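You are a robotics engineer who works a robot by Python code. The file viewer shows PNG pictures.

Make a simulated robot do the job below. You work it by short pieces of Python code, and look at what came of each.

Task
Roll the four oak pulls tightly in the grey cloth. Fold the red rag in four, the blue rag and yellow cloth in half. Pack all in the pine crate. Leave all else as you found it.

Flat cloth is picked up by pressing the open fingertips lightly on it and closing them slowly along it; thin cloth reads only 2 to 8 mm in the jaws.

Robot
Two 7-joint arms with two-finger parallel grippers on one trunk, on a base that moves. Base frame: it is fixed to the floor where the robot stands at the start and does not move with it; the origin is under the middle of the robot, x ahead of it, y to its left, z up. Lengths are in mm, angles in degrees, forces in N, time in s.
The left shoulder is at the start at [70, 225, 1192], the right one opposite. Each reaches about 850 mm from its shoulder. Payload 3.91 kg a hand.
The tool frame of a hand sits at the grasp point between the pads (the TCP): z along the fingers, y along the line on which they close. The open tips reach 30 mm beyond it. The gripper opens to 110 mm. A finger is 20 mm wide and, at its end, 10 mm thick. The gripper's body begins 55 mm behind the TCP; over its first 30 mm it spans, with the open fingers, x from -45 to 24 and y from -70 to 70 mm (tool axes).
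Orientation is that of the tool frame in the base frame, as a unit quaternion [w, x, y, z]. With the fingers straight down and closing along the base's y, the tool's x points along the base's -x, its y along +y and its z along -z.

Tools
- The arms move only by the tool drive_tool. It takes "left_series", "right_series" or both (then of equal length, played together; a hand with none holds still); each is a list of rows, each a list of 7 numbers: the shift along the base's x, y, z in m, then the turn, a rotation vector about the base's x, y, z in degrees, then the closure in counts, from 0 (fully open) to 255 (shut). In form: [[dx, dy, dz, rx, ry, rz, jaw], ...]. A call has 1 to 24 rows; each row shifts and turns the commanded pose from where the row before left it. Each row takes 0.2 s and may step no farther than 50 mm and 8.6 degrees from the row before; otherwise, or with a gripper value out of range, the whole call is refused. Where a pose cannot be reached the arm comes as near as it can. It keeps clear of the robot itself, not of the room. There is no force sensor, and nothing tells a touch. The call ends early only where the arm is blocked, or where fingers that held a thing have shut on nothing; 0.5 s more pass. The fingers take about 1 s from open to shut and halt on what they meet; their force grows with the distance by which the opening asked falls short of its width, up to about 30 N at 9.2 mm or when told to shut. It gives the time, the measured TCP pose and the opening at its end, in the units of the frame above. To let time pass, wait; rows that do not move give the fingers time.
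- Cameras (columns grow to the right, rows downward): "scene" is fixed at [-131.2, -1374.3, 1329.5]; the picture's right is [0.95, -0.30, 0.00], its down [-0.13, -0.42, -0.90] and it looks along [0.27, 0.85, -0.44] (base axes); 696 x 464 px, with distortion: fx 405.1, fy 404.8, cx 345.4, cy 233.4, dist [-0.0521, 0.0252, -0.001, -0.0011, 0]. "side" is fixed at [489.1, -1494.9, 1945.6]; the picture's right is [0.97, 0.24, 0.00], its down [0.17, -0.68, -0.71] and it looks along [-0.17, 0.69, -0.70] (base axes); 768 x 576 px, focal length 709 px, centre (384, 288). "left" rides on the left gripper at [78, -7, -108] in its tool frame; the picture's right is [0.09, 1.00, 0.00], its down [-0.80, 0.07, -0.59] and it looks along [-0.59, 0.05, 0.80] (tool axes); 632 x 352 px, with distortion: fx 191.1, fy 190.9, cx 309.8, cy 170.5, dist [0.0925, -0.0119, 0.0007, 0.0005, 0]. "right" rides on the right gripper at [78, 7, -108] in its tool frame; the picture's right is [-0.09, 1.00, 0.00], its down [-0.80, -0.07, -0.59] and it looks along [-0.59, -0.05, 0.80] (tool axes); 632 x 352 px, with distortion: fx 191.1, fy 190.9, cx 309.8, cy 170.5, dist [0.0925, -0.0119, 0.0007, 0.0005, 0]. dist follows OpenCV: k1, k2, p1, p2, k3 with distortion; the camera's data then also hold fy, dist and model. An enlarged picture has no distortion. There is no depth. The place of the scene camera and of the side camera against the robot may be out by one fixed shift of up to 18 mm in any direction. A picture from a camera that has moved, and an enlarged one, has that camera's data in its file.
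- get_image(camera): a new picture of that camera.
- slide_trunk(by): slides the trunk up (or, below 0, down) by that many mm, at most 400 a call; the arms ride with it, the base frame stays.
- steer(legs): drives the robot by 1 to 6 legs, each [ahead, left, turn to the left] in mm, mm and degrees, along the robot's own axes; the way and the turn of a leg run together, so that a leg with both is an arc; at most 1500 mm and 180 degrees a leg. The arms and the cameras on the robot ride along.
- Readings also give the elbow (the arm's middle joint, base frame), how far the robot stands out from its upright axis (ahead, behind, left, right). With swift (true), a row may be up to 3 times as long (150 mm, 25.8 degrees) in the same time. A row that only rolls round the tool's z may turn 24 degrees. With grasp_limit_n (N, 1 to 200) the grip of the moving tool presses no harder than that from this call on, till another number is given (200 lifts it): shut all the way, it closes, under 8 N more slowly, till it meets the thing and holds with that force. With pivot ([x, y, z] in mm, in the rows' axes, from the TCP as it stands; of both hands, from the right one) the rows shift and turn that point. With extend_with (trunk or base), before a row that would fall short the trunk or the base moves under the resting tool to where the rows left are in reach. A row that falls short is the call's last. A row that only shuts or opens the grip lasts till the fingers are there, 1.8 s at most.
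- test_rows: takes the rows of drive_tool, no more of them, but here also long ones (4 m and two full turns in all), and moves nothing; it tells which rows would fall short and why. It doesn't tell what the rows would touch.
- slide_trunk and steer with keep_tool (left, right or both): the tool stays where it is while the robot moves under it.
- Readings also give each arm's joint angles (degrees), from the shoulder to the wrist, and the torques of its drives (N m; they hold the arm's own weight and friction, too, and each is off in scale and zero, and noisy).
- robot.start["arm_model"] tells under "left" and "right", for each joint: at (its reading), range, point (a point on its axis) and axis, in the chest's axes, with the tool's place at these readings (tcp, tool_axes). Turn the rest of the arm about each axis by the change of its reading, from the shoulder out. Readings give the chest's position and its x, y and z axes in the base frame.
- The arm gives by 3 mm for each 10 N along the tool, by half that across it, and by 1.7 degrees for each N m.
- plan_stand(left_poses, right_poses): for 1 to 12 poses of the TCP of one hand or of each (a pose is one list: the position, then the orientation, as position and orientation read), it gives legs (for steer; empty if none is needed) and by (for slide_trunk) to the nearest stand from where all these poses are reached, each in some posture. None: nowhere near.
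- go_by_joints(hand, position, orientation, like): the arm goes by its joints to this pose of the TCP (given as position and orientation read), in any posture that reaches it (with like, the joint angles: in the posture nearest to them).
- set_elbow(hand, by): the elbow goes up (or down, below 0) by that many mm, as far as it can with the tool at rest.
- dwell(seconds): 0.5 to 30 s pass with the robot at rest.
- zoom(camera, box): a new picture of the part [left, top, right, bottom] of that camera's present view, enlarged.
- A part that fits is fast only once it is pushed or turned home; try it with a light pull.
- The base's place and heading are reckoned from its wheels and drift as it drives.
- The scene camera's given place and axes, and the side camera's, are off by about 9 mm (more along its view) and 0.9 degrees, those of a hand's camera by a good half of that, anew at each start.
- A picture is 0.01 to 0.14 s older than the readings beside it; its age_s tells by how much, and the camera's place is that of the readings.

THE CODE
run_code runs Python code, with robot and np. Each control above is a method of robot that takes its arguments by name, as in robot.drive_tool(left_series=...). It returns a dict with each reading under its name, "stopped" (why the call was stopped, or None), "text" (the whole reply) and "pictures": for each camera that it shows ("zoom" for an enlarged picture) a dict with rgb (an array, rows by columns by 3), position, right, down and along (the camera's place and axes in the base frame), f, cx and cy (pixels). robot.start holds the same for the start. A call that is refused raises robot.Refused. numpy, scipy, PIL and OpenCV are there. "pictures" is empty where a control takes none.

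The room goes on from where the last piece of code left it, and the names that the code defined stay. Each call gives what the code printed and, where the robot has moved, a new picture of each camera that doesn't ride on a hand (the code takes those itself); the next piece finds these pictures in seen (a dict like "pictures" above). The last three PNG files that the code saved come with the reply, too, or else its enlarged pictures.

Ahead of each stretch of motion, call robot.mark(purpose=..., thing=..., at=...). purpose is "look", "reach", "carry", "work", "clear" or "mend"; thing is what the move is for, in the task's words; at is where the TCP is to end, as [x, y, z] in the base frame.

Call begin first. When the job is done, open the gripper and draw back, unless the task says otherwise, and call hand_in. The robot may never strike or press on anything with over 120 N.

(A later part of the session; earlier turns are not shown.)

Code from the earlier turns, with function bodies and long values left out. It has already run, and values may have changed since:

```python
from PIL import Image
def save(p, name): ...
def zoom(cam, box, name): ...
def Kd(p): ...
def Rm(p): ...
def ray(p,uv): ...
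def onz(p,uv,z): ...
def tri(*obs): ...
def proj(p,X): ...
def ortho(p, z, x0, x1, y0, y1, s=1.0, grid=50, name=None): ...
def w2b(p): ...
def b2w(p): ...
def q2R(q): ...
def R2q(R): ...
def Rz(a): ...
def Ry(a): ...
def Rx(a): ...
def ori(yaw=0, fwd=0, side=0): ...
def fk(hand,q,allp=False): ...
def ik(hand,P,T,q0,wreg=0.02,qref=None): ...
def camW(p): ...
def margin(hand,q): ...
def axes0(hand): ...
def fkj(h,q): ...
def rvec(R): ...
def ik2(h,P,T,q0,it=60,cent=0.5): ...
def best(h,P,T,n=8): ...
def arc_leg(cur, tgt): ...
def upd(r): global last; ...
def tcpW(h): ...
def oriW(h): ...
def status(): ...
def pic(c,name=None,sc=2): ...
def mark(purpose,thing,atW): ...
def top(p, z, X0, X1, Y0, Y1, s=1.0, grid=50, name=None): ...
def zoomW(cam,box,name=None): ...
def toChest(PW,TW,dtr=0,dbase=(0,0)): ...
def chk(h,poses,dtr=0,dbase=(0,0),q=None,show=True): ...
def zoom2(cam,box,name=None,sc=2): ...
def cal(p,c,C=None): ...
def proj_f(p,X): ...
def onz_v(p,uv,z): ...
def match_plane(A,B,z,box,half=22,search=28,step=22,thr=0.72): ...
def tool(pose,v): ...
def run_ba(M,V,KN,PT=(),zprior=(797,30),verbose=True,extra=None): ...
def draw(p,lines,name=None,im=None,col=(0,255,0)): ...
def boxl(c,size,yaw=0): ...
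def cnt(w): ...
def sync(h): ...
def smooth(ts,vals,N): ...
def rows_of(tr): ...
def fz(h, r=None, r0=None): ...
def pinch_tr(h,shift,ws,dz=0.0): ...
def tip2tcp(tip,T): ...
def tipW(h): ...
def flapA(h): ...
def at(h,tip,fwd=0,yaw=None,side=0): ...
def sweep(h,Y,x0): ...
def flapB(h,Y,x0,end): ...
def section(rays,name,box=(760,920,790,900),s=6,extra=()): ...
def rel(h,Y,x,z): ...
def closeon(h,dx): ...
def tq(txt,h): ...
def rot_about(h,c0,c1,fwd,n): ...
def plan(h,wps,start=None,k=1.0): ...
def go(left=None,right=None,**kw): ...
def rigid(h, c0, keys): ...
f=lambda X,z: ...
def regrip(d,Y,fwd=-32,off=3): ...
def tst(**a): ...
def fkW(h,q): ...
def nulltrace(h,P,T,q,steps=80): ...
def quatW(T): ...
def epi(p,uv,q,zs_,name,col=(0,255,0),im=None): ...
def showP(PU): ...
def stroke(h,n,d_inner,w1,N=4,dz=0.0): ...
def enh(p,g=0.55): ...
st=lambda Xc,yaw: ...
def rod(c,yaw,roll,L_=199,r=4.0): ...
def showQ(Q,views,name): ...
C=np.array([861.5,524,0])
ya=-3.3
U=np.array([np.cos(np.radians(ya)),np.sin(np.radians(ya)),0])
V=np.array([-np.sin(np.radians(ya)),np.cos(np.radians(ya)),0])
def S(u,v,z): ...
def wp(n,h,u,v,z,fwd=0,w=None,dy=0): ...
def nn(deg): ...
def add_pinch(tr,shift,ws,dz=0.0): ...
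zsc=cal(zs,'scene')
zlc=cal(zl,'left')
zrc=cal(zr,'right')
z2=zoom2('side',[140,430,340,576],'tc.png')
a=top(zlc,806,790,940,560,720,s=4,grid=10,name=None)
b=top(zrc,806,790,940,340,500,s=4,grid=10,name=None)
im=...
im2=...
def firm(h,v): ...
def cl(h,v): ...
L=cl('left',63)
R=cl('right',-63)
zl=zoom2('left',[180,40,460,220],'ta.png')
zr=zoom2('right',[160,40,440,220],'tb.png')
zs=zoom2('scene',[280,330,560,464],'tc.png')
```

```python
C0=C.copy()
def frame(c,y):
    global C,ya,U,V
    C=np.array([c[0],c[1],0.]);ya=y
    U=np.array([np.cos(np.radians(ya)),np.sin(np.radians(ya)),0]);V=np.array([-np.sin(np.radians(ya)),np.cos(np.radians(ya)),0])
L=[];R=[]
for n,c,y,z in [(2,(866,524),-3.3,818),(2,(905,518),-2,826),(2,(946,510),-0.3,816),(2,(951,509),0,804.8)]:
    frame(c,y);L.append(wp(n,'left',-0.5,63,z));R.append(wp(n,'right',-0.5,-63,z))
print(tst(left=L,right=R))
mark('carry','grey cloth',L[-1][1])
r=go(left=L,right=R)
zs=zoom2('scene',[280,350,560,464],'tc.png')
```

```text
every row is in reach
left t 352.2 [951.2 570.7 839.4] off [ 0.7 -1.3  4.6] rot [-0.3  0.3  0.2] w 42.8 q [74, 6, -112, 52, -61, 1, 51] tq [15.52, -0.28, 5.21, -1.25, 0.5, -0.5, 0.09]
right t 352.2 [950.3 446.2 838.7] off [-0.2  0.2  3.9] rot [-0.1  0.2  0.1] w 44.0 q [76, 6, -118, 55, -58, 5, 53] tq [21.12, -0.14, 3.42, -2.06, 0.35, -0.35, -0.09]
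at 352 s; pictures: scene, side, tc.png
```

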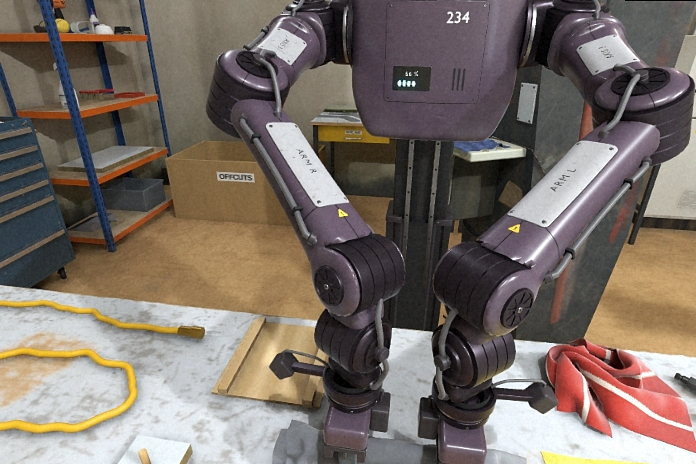

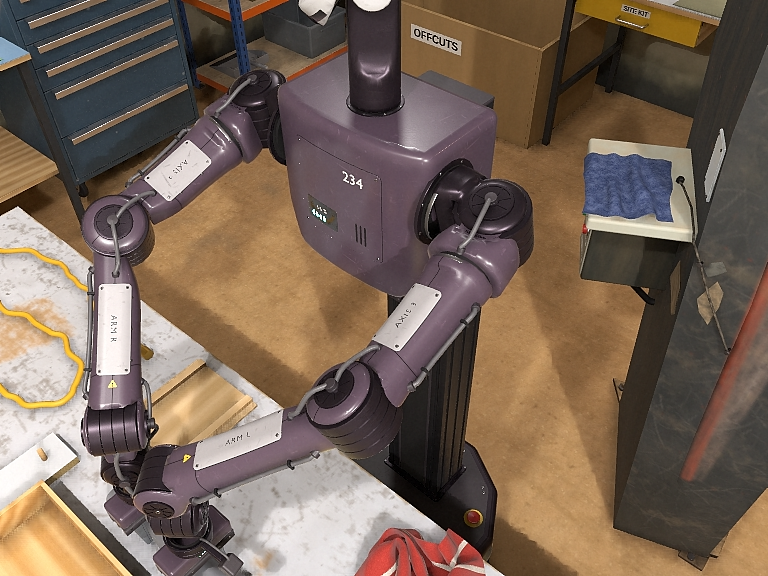

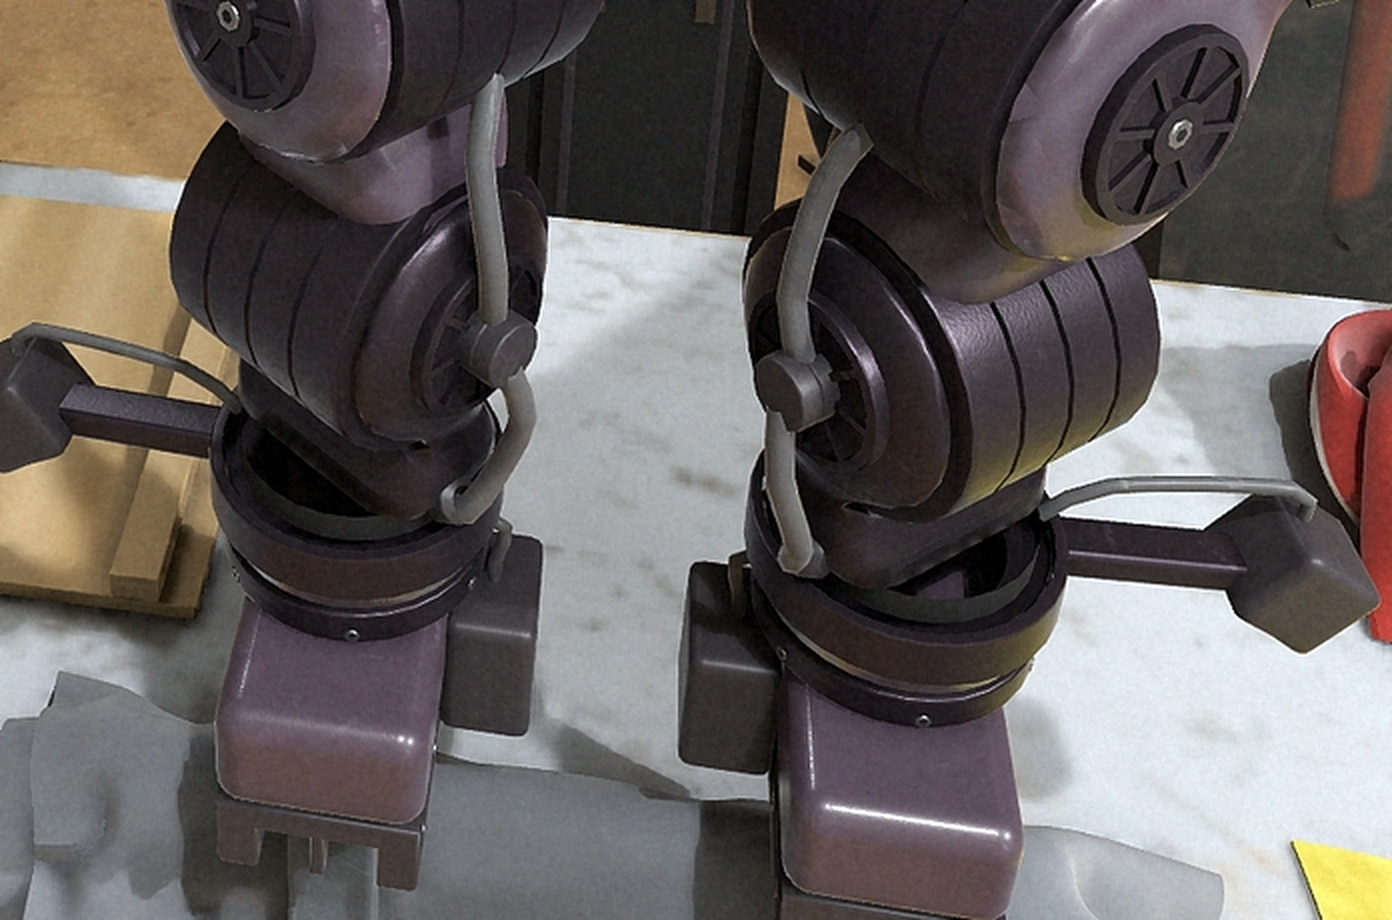

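```python
zl=zoom2('left',[150,0,490,220],'ta.png')
zr=zoom2('right',[130,0,470,220],'tb.png')
z2=zoom2('side',[60,440,280,576],'tc.png')
```

```text
at 352 s; pictures: ta.png, tb.png, tc.png
```

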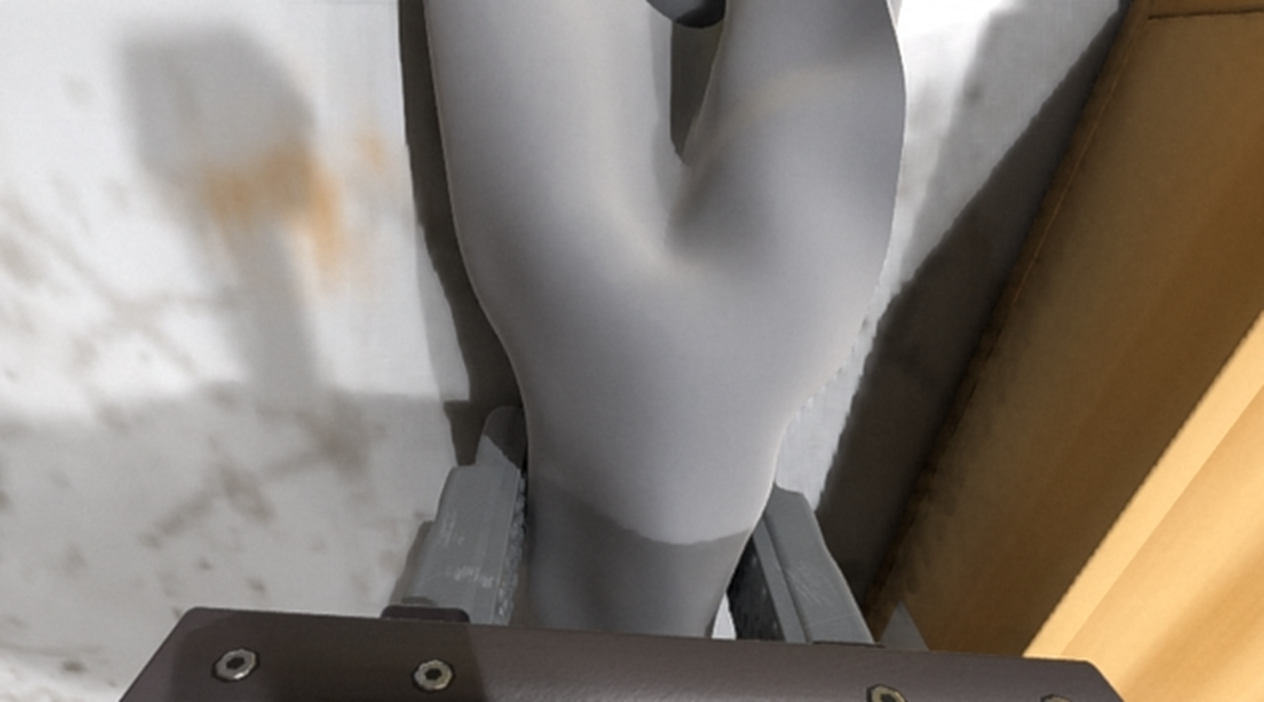

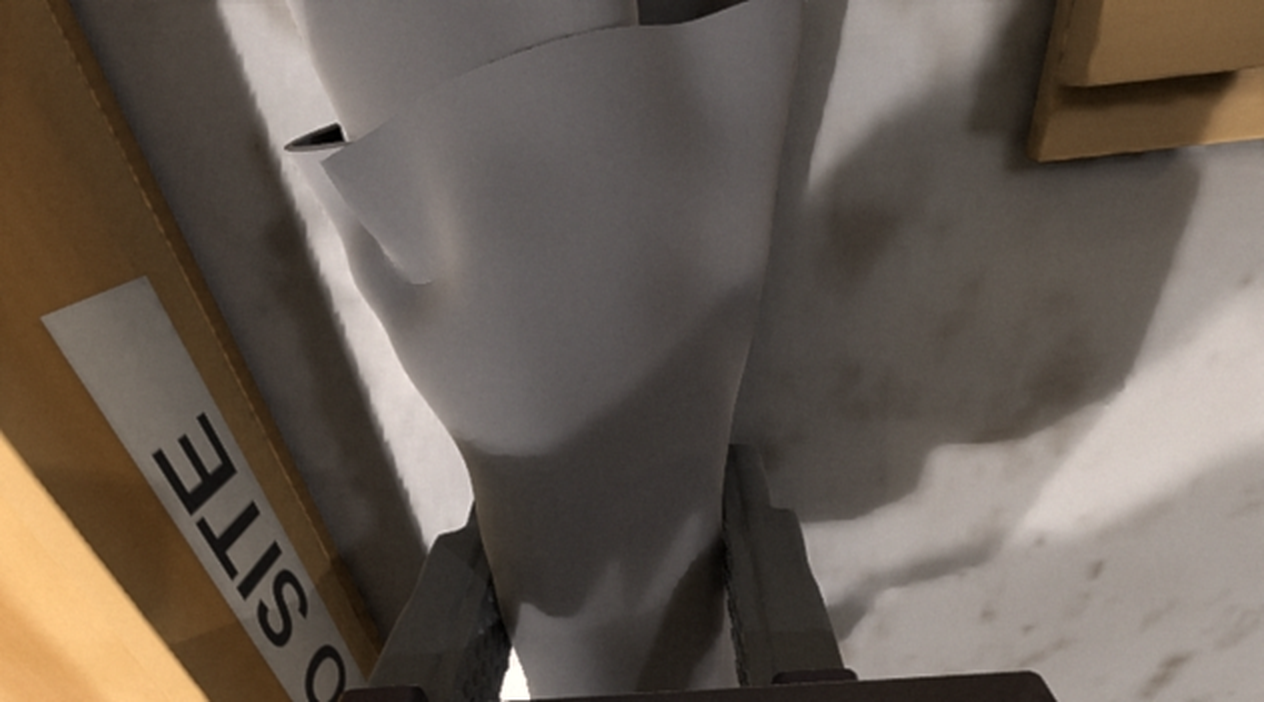

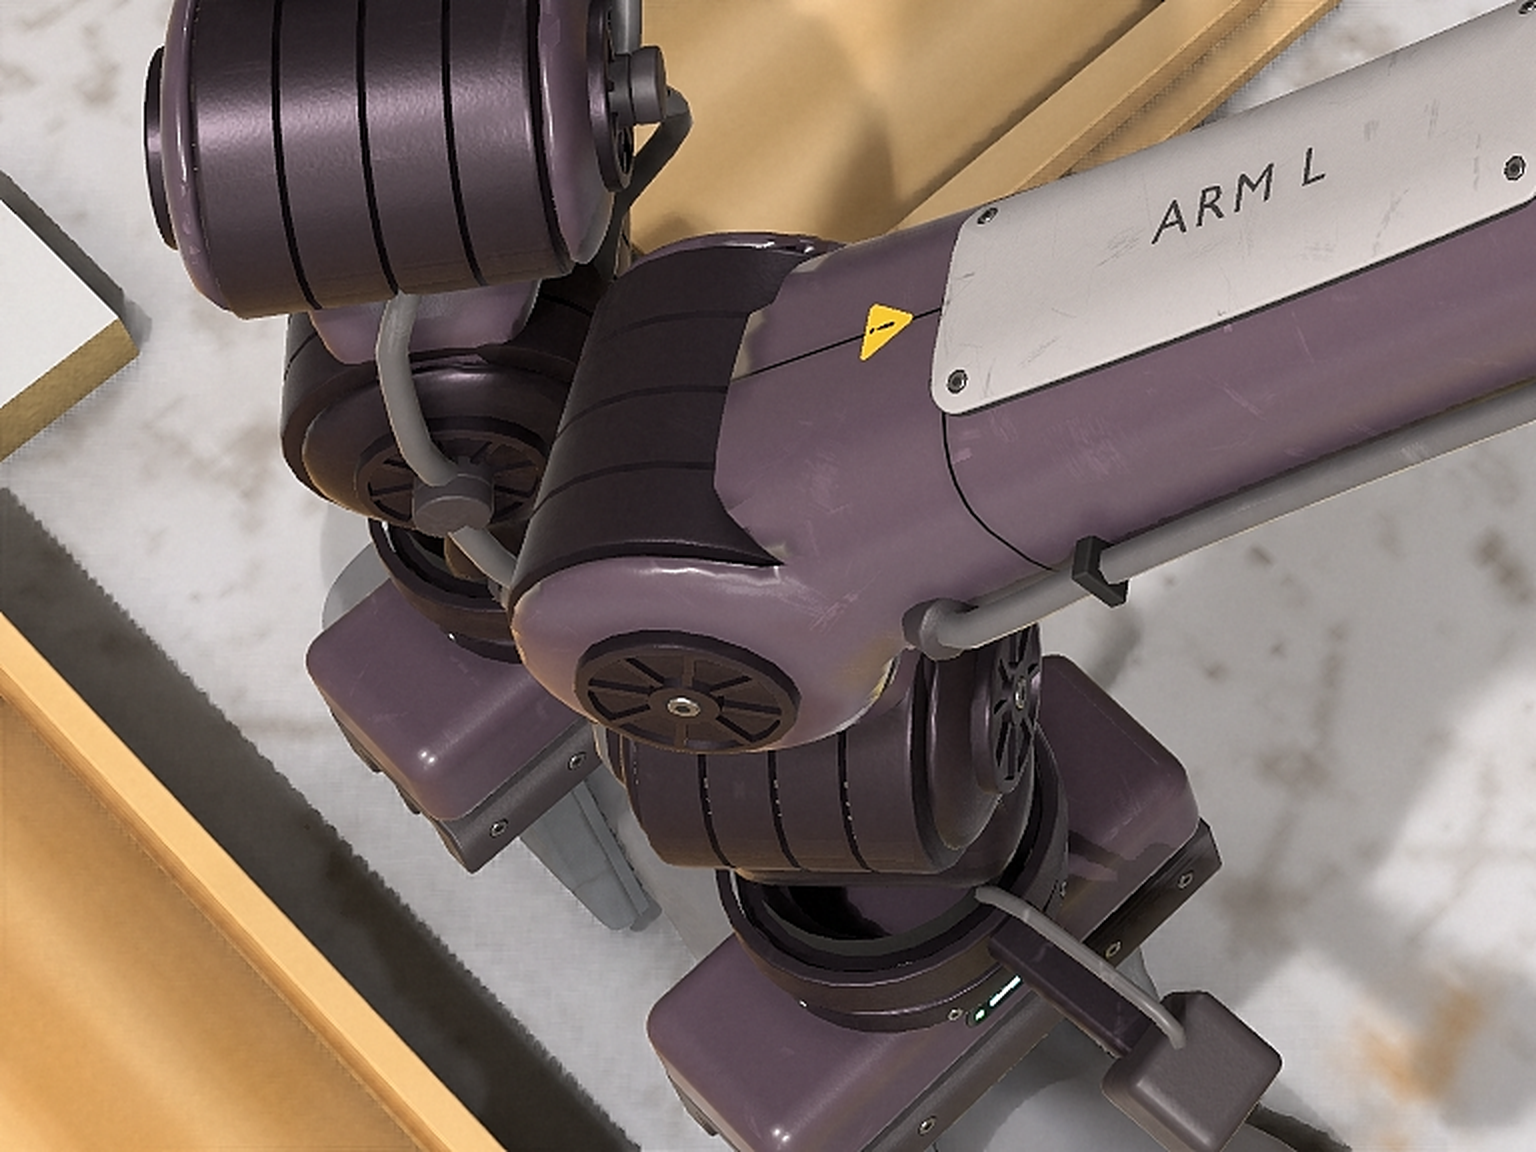

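```python
zs=zoom2('scene',[530,320,696,450],'ta.png');zsc=cal(zs,'scene')
z2=zoom2('side',[340,500,520,576],'tb.png');z2c=cal(z2,'side')
pl=pic('left','tc.png')
```

```text
at 352 s; pictures: ta.png, tb.png, tc.png
```

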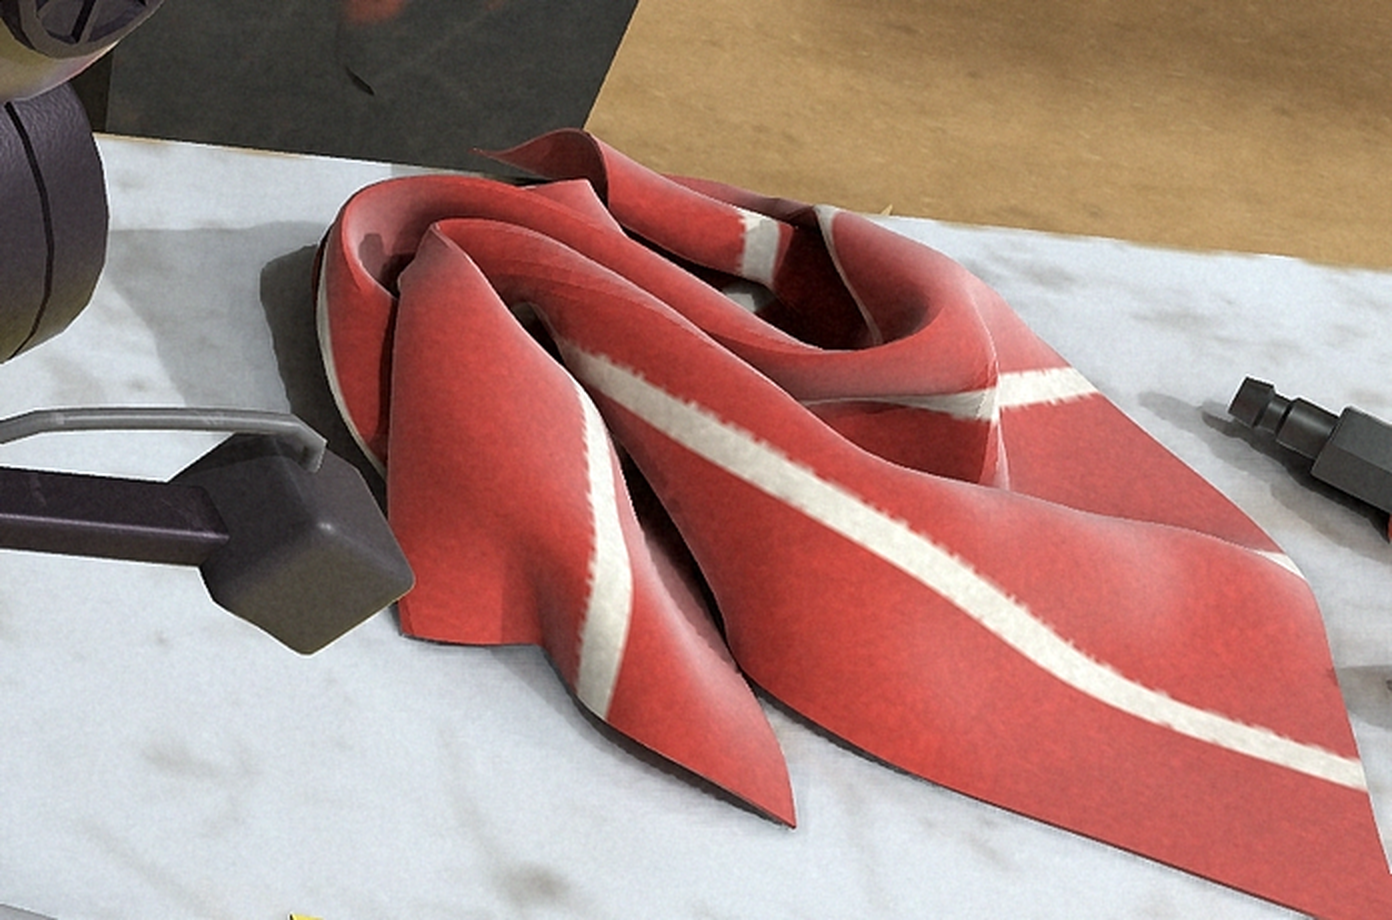

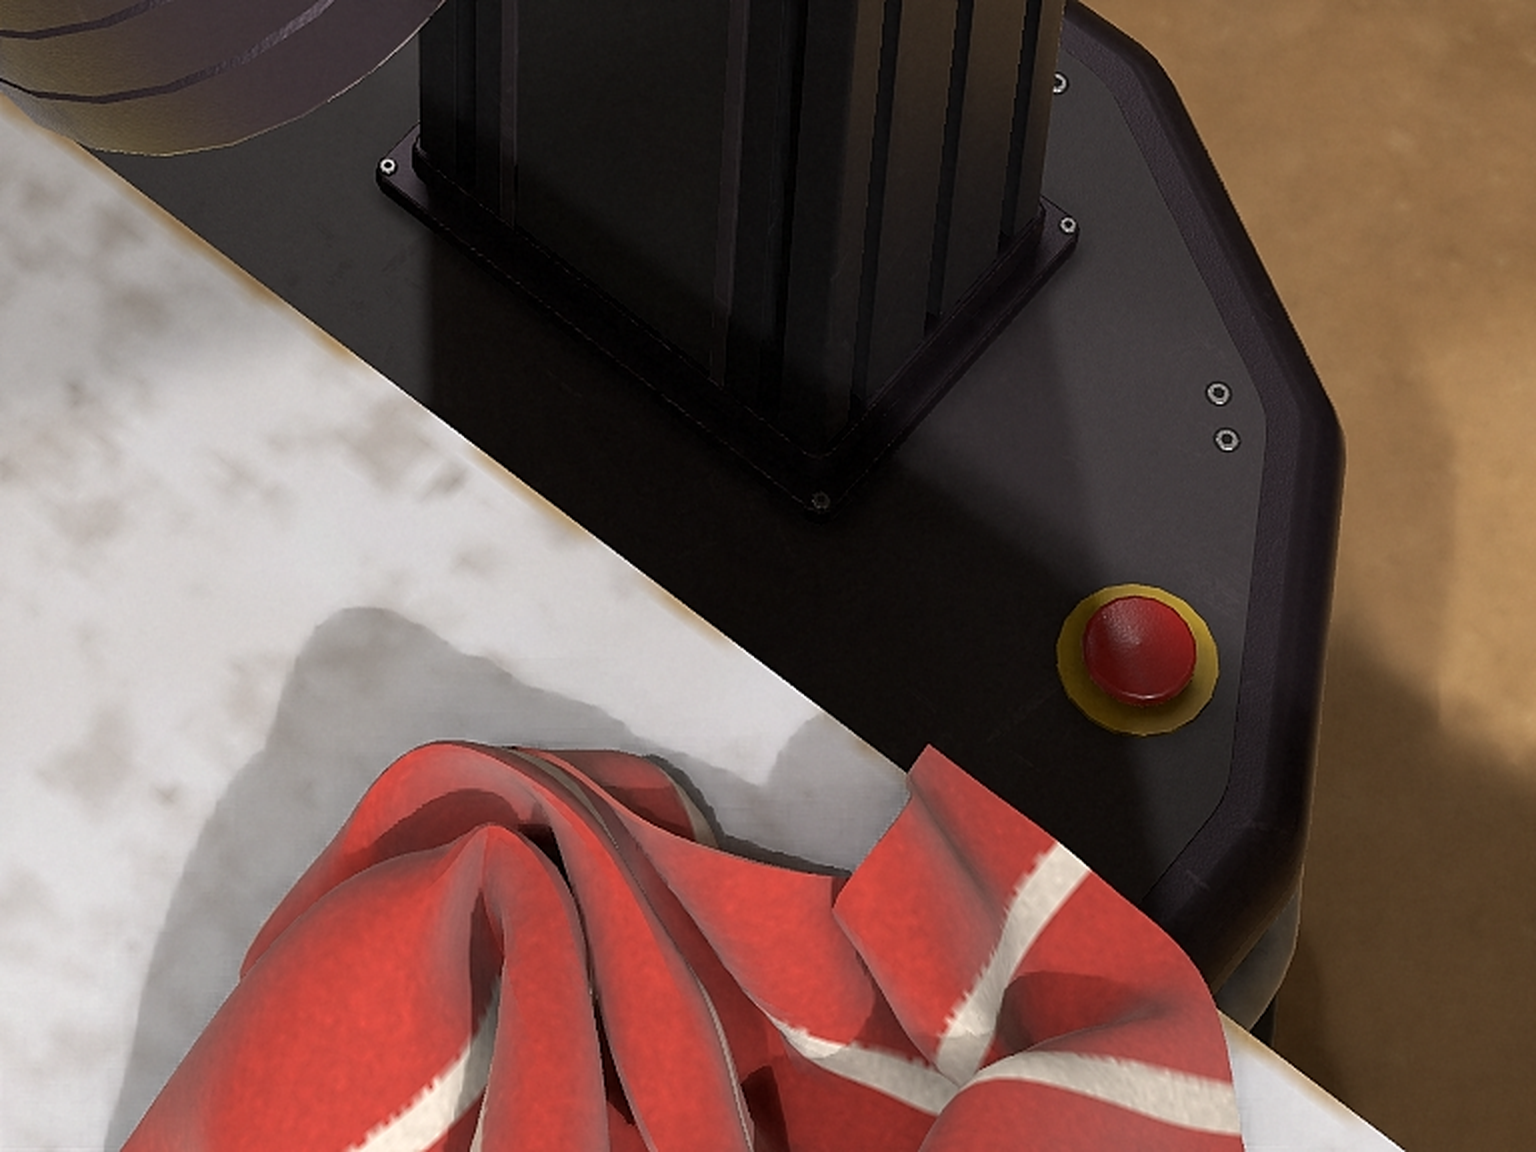

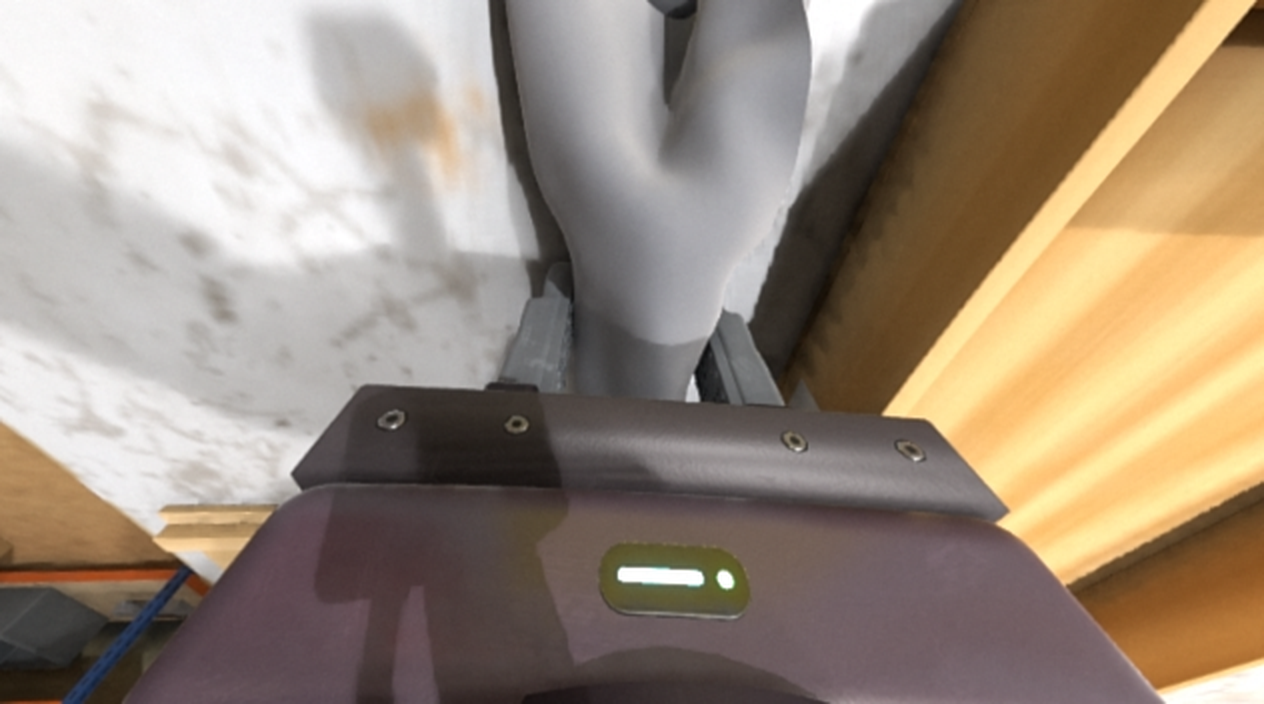

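```python
zs=zoom2('scene',[530,330,696,464],'ta.png');zsc=cal(zs,'scene')
a=top(zsc,802,640,900,700,1000,s=4,grid=20,name='tb.png')
for h in ['left','right']:
    print(h,[ (j['range']) for j in robot.start['arm_model'][h]['joints']] if 'joints' in robot.start['arm_model'][h] else robot.start['arm_model'][h])
```

```text
left {'at': [143.41, -11.18, -130.06, 63.81, -73.51, 68.08, 155.09], 'range': [[-66.0, 170.0], [-23.0, 147.0], [-147.0, 147.0], [2.0, 144.0], [-84.0, 84.0], [-115.0, 115.0], [-172.0, 172.0]], 'point': [[66.5, 157.9, 0.0], [66.5, 227.9, -0.2], [118.9, 210.6, 70.9], [249.8, 155.3, 226.8], [439.6, -58.0, 217.0], [502.9, -28.8, 189.3], [503.3, -29.0, 134.3]], 'axis': [[0.0, -1.0, 0.0024], [-0.8047, 0.0014, 0.5937], [-0.5824, 0.1919, -0.7899], [0.69, 0.6305, -0.3556], [-0.333, -0.1597, -0.9293], [-0.4204, 0.9073, -0.0053], [-0.0062, 0.003, 1.0]], 'slides': [False, False, False, False, False, False, False], 'tcp': [504.1, -29.4, -0.7], 'tool_axes': [[-1.0, 0.0009, -0.0062], [0.0009, 1.0, -0.003], [0.0062, -0.003, -1.0]]}
right {'at': [143.84, 20.24, 67.18, 108.46, 67.85, 45.09, 121.41], 'range': [[-66.0, 170.0], [-23.0, 147.0], [-147.0, 147.0], [2.0, 144.0], [-84.0, 84.0], [-115.0, 115.0], [-172.0, 172.0]], 'point': [[66.5, -152.1, 0.8], [66.5, -222.1, 0.9], [116.1, -253.1, 69.3], [221.9, -342.6, 228.4], [43.9, -557.4, 166.4], [71.9, -602.9, 113.8], [72.1, -603.1, 58.8]], 'axis': [[0.0, -1.0, 0.0024], [0.8091, -0.0014, -0.5876], [0.5514, -0.3441, 0.76], [0.667, -0.3654, -0.6493], [0.3643, -0.6003, 0.712], [0.8535, 0.5211, 0.0027], [0.0051, -0.0032, -1.0]], 'slides': [False, False, False, False, False, False, False], 'tcp': [72.8, -603.5, -76.2], 'tool_axes': [[-1.0, 0.0001, -0.0051], [0.0001, 1.0, -0.0032], [0.0051, -0.0032, -1.0]]}
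at 352 s; pictures: ta.png, tb.png
```

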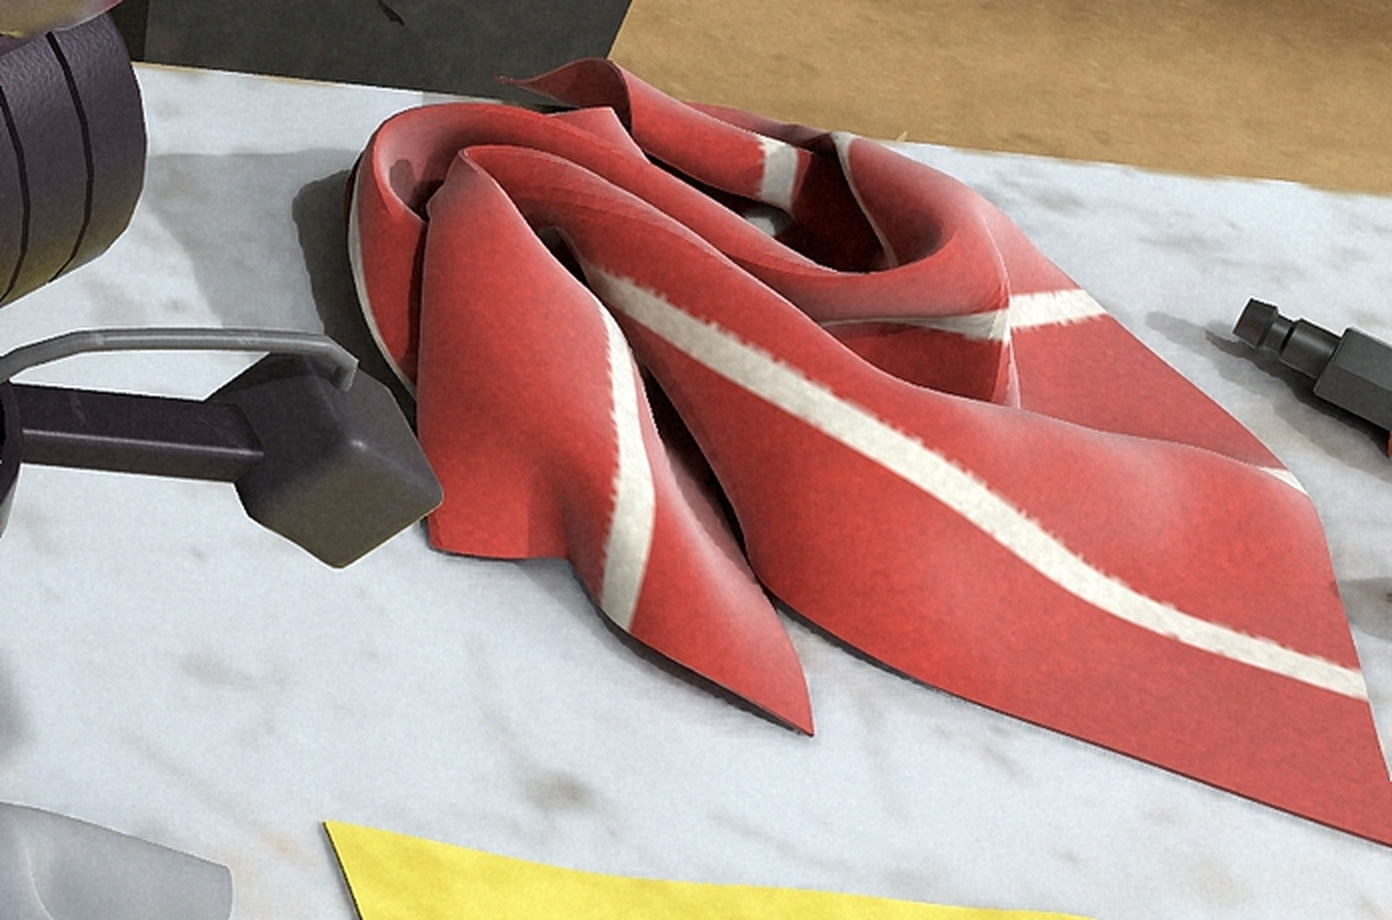

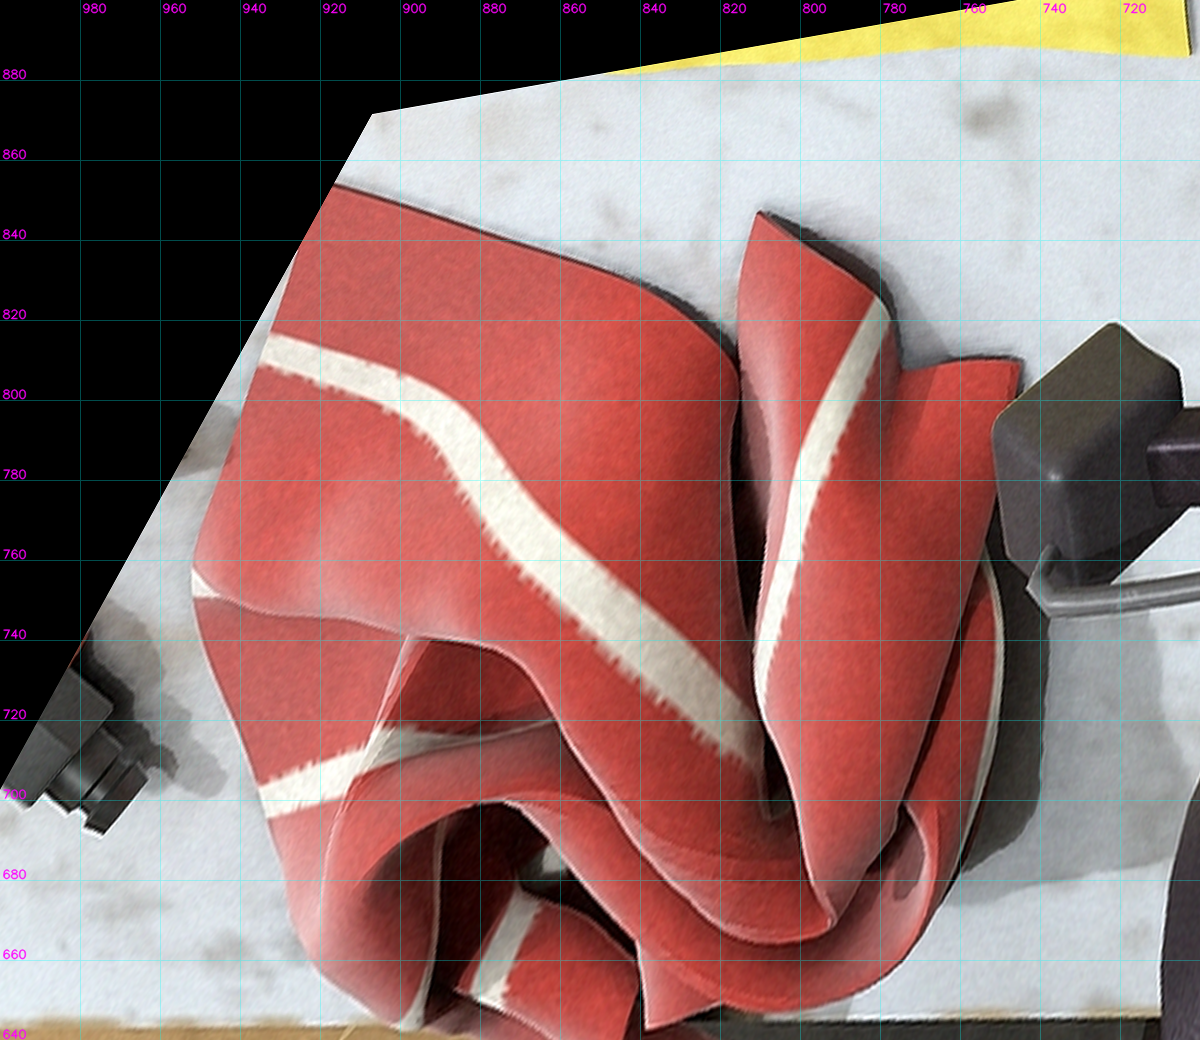

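```python
for yaw in [120,150,180]:
    print('yaw',yaw)
    chk('right',[((951,446,920),ori(90)),((860,700,900),ori((90+yaw)/2)),((835,808,830),ori(yaw)),((830,640,900),ori((90+yaw)/2+0)),((850,420,1170),ori(90)),((720,420,950),ori(90))])
chk('left',[((951,572,920),ori(-90)),((860,860,920),ori(-100)),((848,908,830),ori(-106)),((850,720,1170),ori(-90)),((720,720,950),ori(-90))])
print(tst(right=[(2,(951,446,920),None,None),(6,(860,700,900),ori(140),None),(5,(835,808,830),ori(180),None)],left=[(2,(951,572,920),None,None),(6,(860,900,960),ori(-100),None),(5,(850,1000,950),ori(-106),None)]))
```

```text
yaw 120
right [951 446 920] err 0 worst 0 margin 14 [  81.   13. -105.   65.  -70.   -1.   52.] elbow [ 358. -271.  -52.]
right [860 700 900] err 117 worst 117 margin 0 [  70.  -23. -102.   30.  -74.   -7.   45.] elbow [318. -87. -94.]
right [835 808 830] err 353 worst 353 margin 0 [ 39. -23. -43.  18.  -8. -72. -55.] elbow [ 249.  -93. -200.]
right [830 640 900] err 0 worst 255 margin 6 [ 16. -17. -37.  74. -25. -98. -41.] elbow [ 161. -124. -267.]
right [ 850  420 1170] err 297 worst 297 margin 0 [  31.   -8.  -18.  118.    3. -115.  -73.] elbow [ 237. -175. -242.]
right [720 420 950] err 0 worst 253 margin 6 [ -15.   12.  -31.  128.    8. -109.  -66.] elbow [   8. -276. -289.]
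yaw 150
right [951 446 920] err 0 worst 0 margin 14 [  81.   13. -105.   65.  -70.   -1.   52.] elbow [ 358. -271.  -52.]
right [860 700 900] err 118 worst 118 margin 0 [  71.  -23. -103.   30.  -74.   -6.   31.] elbow [319. -87. -92.]
right [835 808 830] err 354 worst 354 margin 0 [ 39. -23. -43.  18.  -9. -72. -85.] elbow [ 249.  -93. -200.]
right [830 640 900] err 0 worst 255 margin 6 [ 16. -17. -38.  74. -21. -98. -59.] elbow [ 160. -125. -268.]
right [ 850  420 1170] err 298 worst 298 margin 0 [  31.   -7.  -18.  118.    4. -115.  -73.] elbow [ 238. -177. -242.]
right [720 420 950] err 0 worst 253 margin 6 [ -15.   12.  -31.  128.    9. -109.  -66.] elbow [   8. -276. -289.]
yaw 180
right [951 446 920] err 0 worst 0 margin 14 [  81.   13. -105.   65.  -70.   -1.   52.] elbow [ 358. -271.  -52.]
right [860 700 900] err 119 worst 119 margin 0 [  71.  -23. -104.   30.  -74.   -5.   16.] elbow [319. -87. -91.]
right [835 808 830] err 354 worst 354 margin 0 [  39.  -23.  -43.   17.   -9.  -72. -115.] elbow [ 249.  -93. -200.]
right [830 640 900] err 0 worst 255 margin 6 [ 16. -17. -38.  75. -20. -98. -75.] elbow [ 160. -126. -268.]
right [ 850  420 1170] err 298 worst 298 margin 0 [  32.   -7.  -19.  118.    5. -115.  -73.] elbow [ 239. -179. -242.]
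right [720 420 950] err 0 worst 253 margin 6 [ -15.   12.  -31.  128.    9. -109.  -66.] elbow [   8. -276. -289.]
left [951 572 920] err 0 worst 0 margin 13 [  80.   11. -105.   64.  -71.   -1.   54.] elbow [360. 266. -54.]
left [860 860 920] err 0 worst 0 margin 17 [  78.   63. -103.   95.  -67.   -7.   22.] elbow [216. 486. -36.]
left [848 908 830] err 0 worst 0 margin 26 [ 57.  62. -91.  81. -58. -10.   1.] elbow [201. 483. -87.]
left [ 850  720 1170] err 0 worst 0 margin 4 [ 129.   45. -119.  114.  -80.   24.   65.] elbow [246. 429. 134.]
left [720 720 950] err 0 worst 0 margin 14 [  85.   57. -114.  130.  -70.  -19.   70.] elbow [244. 469. -22.]
right hand would fall short: row 7, 8, 9, 10, 11, 12, 13 (row 7: the arm would meet the robot's body; short by 16.0 mm and 3.0 degrees; no clear posture reaches the last pose from here; it does with the base 141.0 mm ahead and 141.0 to the left; with extend_with the robot looks for a place from which the rows are in reach)
at 352 s; pictures: scene, side
```

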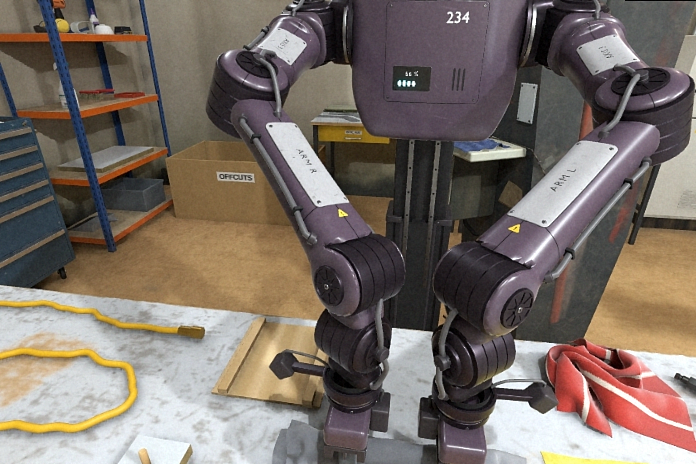

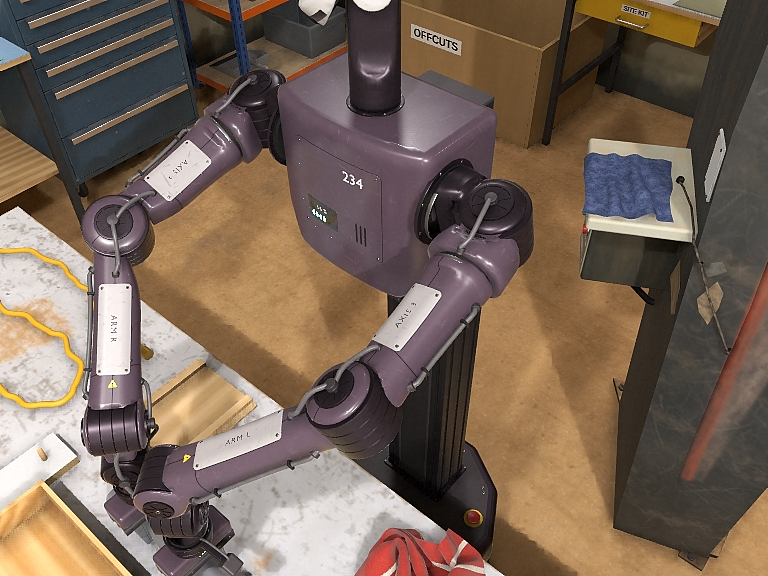

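```python
for db in [(20,230),(40,260)]:
    print('db',db);yb=515+db[1]
    chk('right',[((951+db[0],446+db[1],920),ori(90)),((835,808,900),ori(170)),((835,808,830),ori(170)),((840,680,900),ori(100)),((870,yb-150,1170),ori(90,20)),((730,yb-150,950),ori(90)),((870,yb-150,835),ori(90))],dbase=db)
    chk('left',[((951+db[0],572+db[1],920),ori(-90)),((900,1000,920),ori(-100)),((848,908,830),ori(-106)),((870,yb+150,1170),ori(-90,20)),((730,yb+150,950),ori(-90)),((870,yb+150,835),ori(-90))],dbase=db)
```

```text
db (20, 230)
right [971 676 920] err 0 worst 0 margin 14 [  81.   13. -105.   65.  -70.   -1.   52.] elbow [ 358. -271.  -52.]
right [835 808 900] err 0 worst 0 margin 16 [  80.   -1. -111.   80.  -68.   -6.    1.] elbow [ 360. -197.  -58.]
right [835 808 830] err 0 worst 0 margin 17 [  65.   -2. -104.   67.  -67.  -18.  -12.] elbow [ 335. -195. -131.]
right [840 680 900] err 0 worst 0 margin 14 [  76.   24. -105.   96.  -70.  -15.   61.] elbow [ 340. -326.  -71.]
right [ 870  595 1170] err 0 worst 0 margin 9 [ 126.   44. -111.  128.  -75.    3.   81.] elbow [ 254. -418.  131.]
right [730 595 950] err 0 worst 0 margin 15 [  87.   44. -116.  129.  -69.  -19.   81.] elbow [ 293. -419.  -18.]
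right [870 595 835] err 0 worst 0 margin 21 [  66.   33. -102.   86.  -63.  -18.   50.] elbow [ 304. -371. -107.]
left [971 802 920] err 0 worst 0 margin 13 [  80.   11. -105.   64.  -71.   -1.   54.] elbow [360. 266. -54.]
left [ 900 1000  920] err 0 worst 0 margin 16 [  81.   49. -106.   94.  -68.   -8.   35.] elbow [273. 443. -39.]
left [848 908 830] err 0 worst 0 margin 21 [  63.   38. -100.   91.  -63.  -22.   34.] elbow [ 288.  395. -117.]
left [ 870  895 1170] err 0 worst 0 margin 8 [ 126.   43. -110.  128.  -76.    3.   83.] elbow [257. 421. 129.]
left [730 895 950] err 0 worst 0 margin 15 [  88.   43. -116.  129.  -69.  -19.   84.] elbow [298. 418. -18.]
left [870 895 835] err 0 worst 0 margin 21 [  67.   33. -102.   86.  -63.  -18.   52.] elbow [ 305.  376. -108.]
db (40, 260)
right [991 706 920] err 0 worst 0 margin 14 [  81.   13. -105.   65.  -70.   -1.   52.] elbow [ 358. -271.  -52.]
right [835 808 900] err 0 worst 0 margin 17 [  81.    5. -112.   89.  -67.   -9.    4.] elbow [ 362. -228.  -55.]
right [835 808 830] err 0 worst 0 margin 18 [  65.    5. -106.   77.  -66.  -20.   -9.] elbow [ 338. -229. -128.]
right [840 680 900] err 0 worst 0 margin 14 [  75.   30. -106.  102.  -70.  -17.   60.] elbow [ 325. -357.  -71.]
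right [ 870  625 1170] err 0 worst 0 margin 9 [ 128.   45. -111.  132.  -75.    4.   84.] elbow [ 248. -422.  133.]
right [730 625 950] err 0 worst 0 margin 12 [  86.   45. -116.  132.  -69.  -21.   84.] elbow [ 292. -420.  -21.]
right [870 625 835] err 0 worst 0 margin 21 [  65.   35. -102.   90.  -63.  -20.   51.] elbow [ 297. -380. -109.]
left [991 832 920] err 0 worst 0 margin 13 [  80.   11. -105.   64.  -71.   -1.   54.] elbow [360. 266. -54.]
left [ 900 1000  920] err 0 worst 0 margin 16 [  81.   48. -107.   99.  -68.  -10.   41.] elbow [280. 436. -39.]
left [848 908 830] err 0 worst 0 margin 20 [  63.   34. -101.   93.  -64.  -24.   40.] elbow [ 296.  380. -121.]
left [ 870  925 1170] err 0 worst 0 margin 8 [ 128.   44. -110.  132.  -76.    4.   87.] elbow [251. 424. 133.]
left [730 925 950] err 0 worst 0 margin 11 [  87.   43. -117.  133.  -69.  -21.   87.] elbow [298. 418. -21.]
left [870 925 835] err 0 worst 0 margin 21 [  66.   35. -102.   91.  -63.  -20.   53.] elbow [ 298.  385. -110.]
at 352 s; pictures: none, as the robot has not moved
```

```python
L=[wp(1,'left',-0.5,63,808,w=52),wp(1,'left',-0.5,63,809,w=66),wp(1,'left',-0.5,63,810,w=78),wp(2,'left',-3,65,862,w=78),(2,(925,625,930),ori(-94),60),(4,(868,752,935),ori(-104),30)]
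R=[wp(1,'right',-0.5,-63,808,w=52),wp(1,'right',-0.5,-63,809,w=66),wp(1,'right',-0.5,-63,810,w=78),wp(2,'right',-3,-63,862,w=78),(2,(912,465,925),ori(102),60),(4,(822,555,920),ori(150),26)]
print(tst(left=L,right=R))
mark('clear','grey cloth',L[-1][1])
r=go(left=L,right=R,grasp_limit_n=200)
z2=zoom2('side',[70,470,260,576],'ta.png')
zs=zoom2('scene',[260,380,520,464],'tb.png')
pr=pic('right','tc.png')
```

```text
every row is in reach
left t 357.6 [869.1 752.3 935.3] off [1.1 0.3 0.3] rot [-0.   0.2  0.3] w 30.0 q [90, 48, -115, 100, -65, -5, 38] tq [15.76, -0.05, 8.8, -0.17, -0.05, -0.03, 0.02]
right t 357.6 [820.3 555.4 919.6] off [-1.7  0.4 -0.4] rot [-0.2  0.1 -0.1] w 26.0 q [91, 0, -120, 88, -60, 1, 28] tq [22.59, 0.76, 7.0, -0.21, -0.06, -0.11, 0.02]
at 358 s; pictures: scene, side, ta.png, tb.png, tc.png
```

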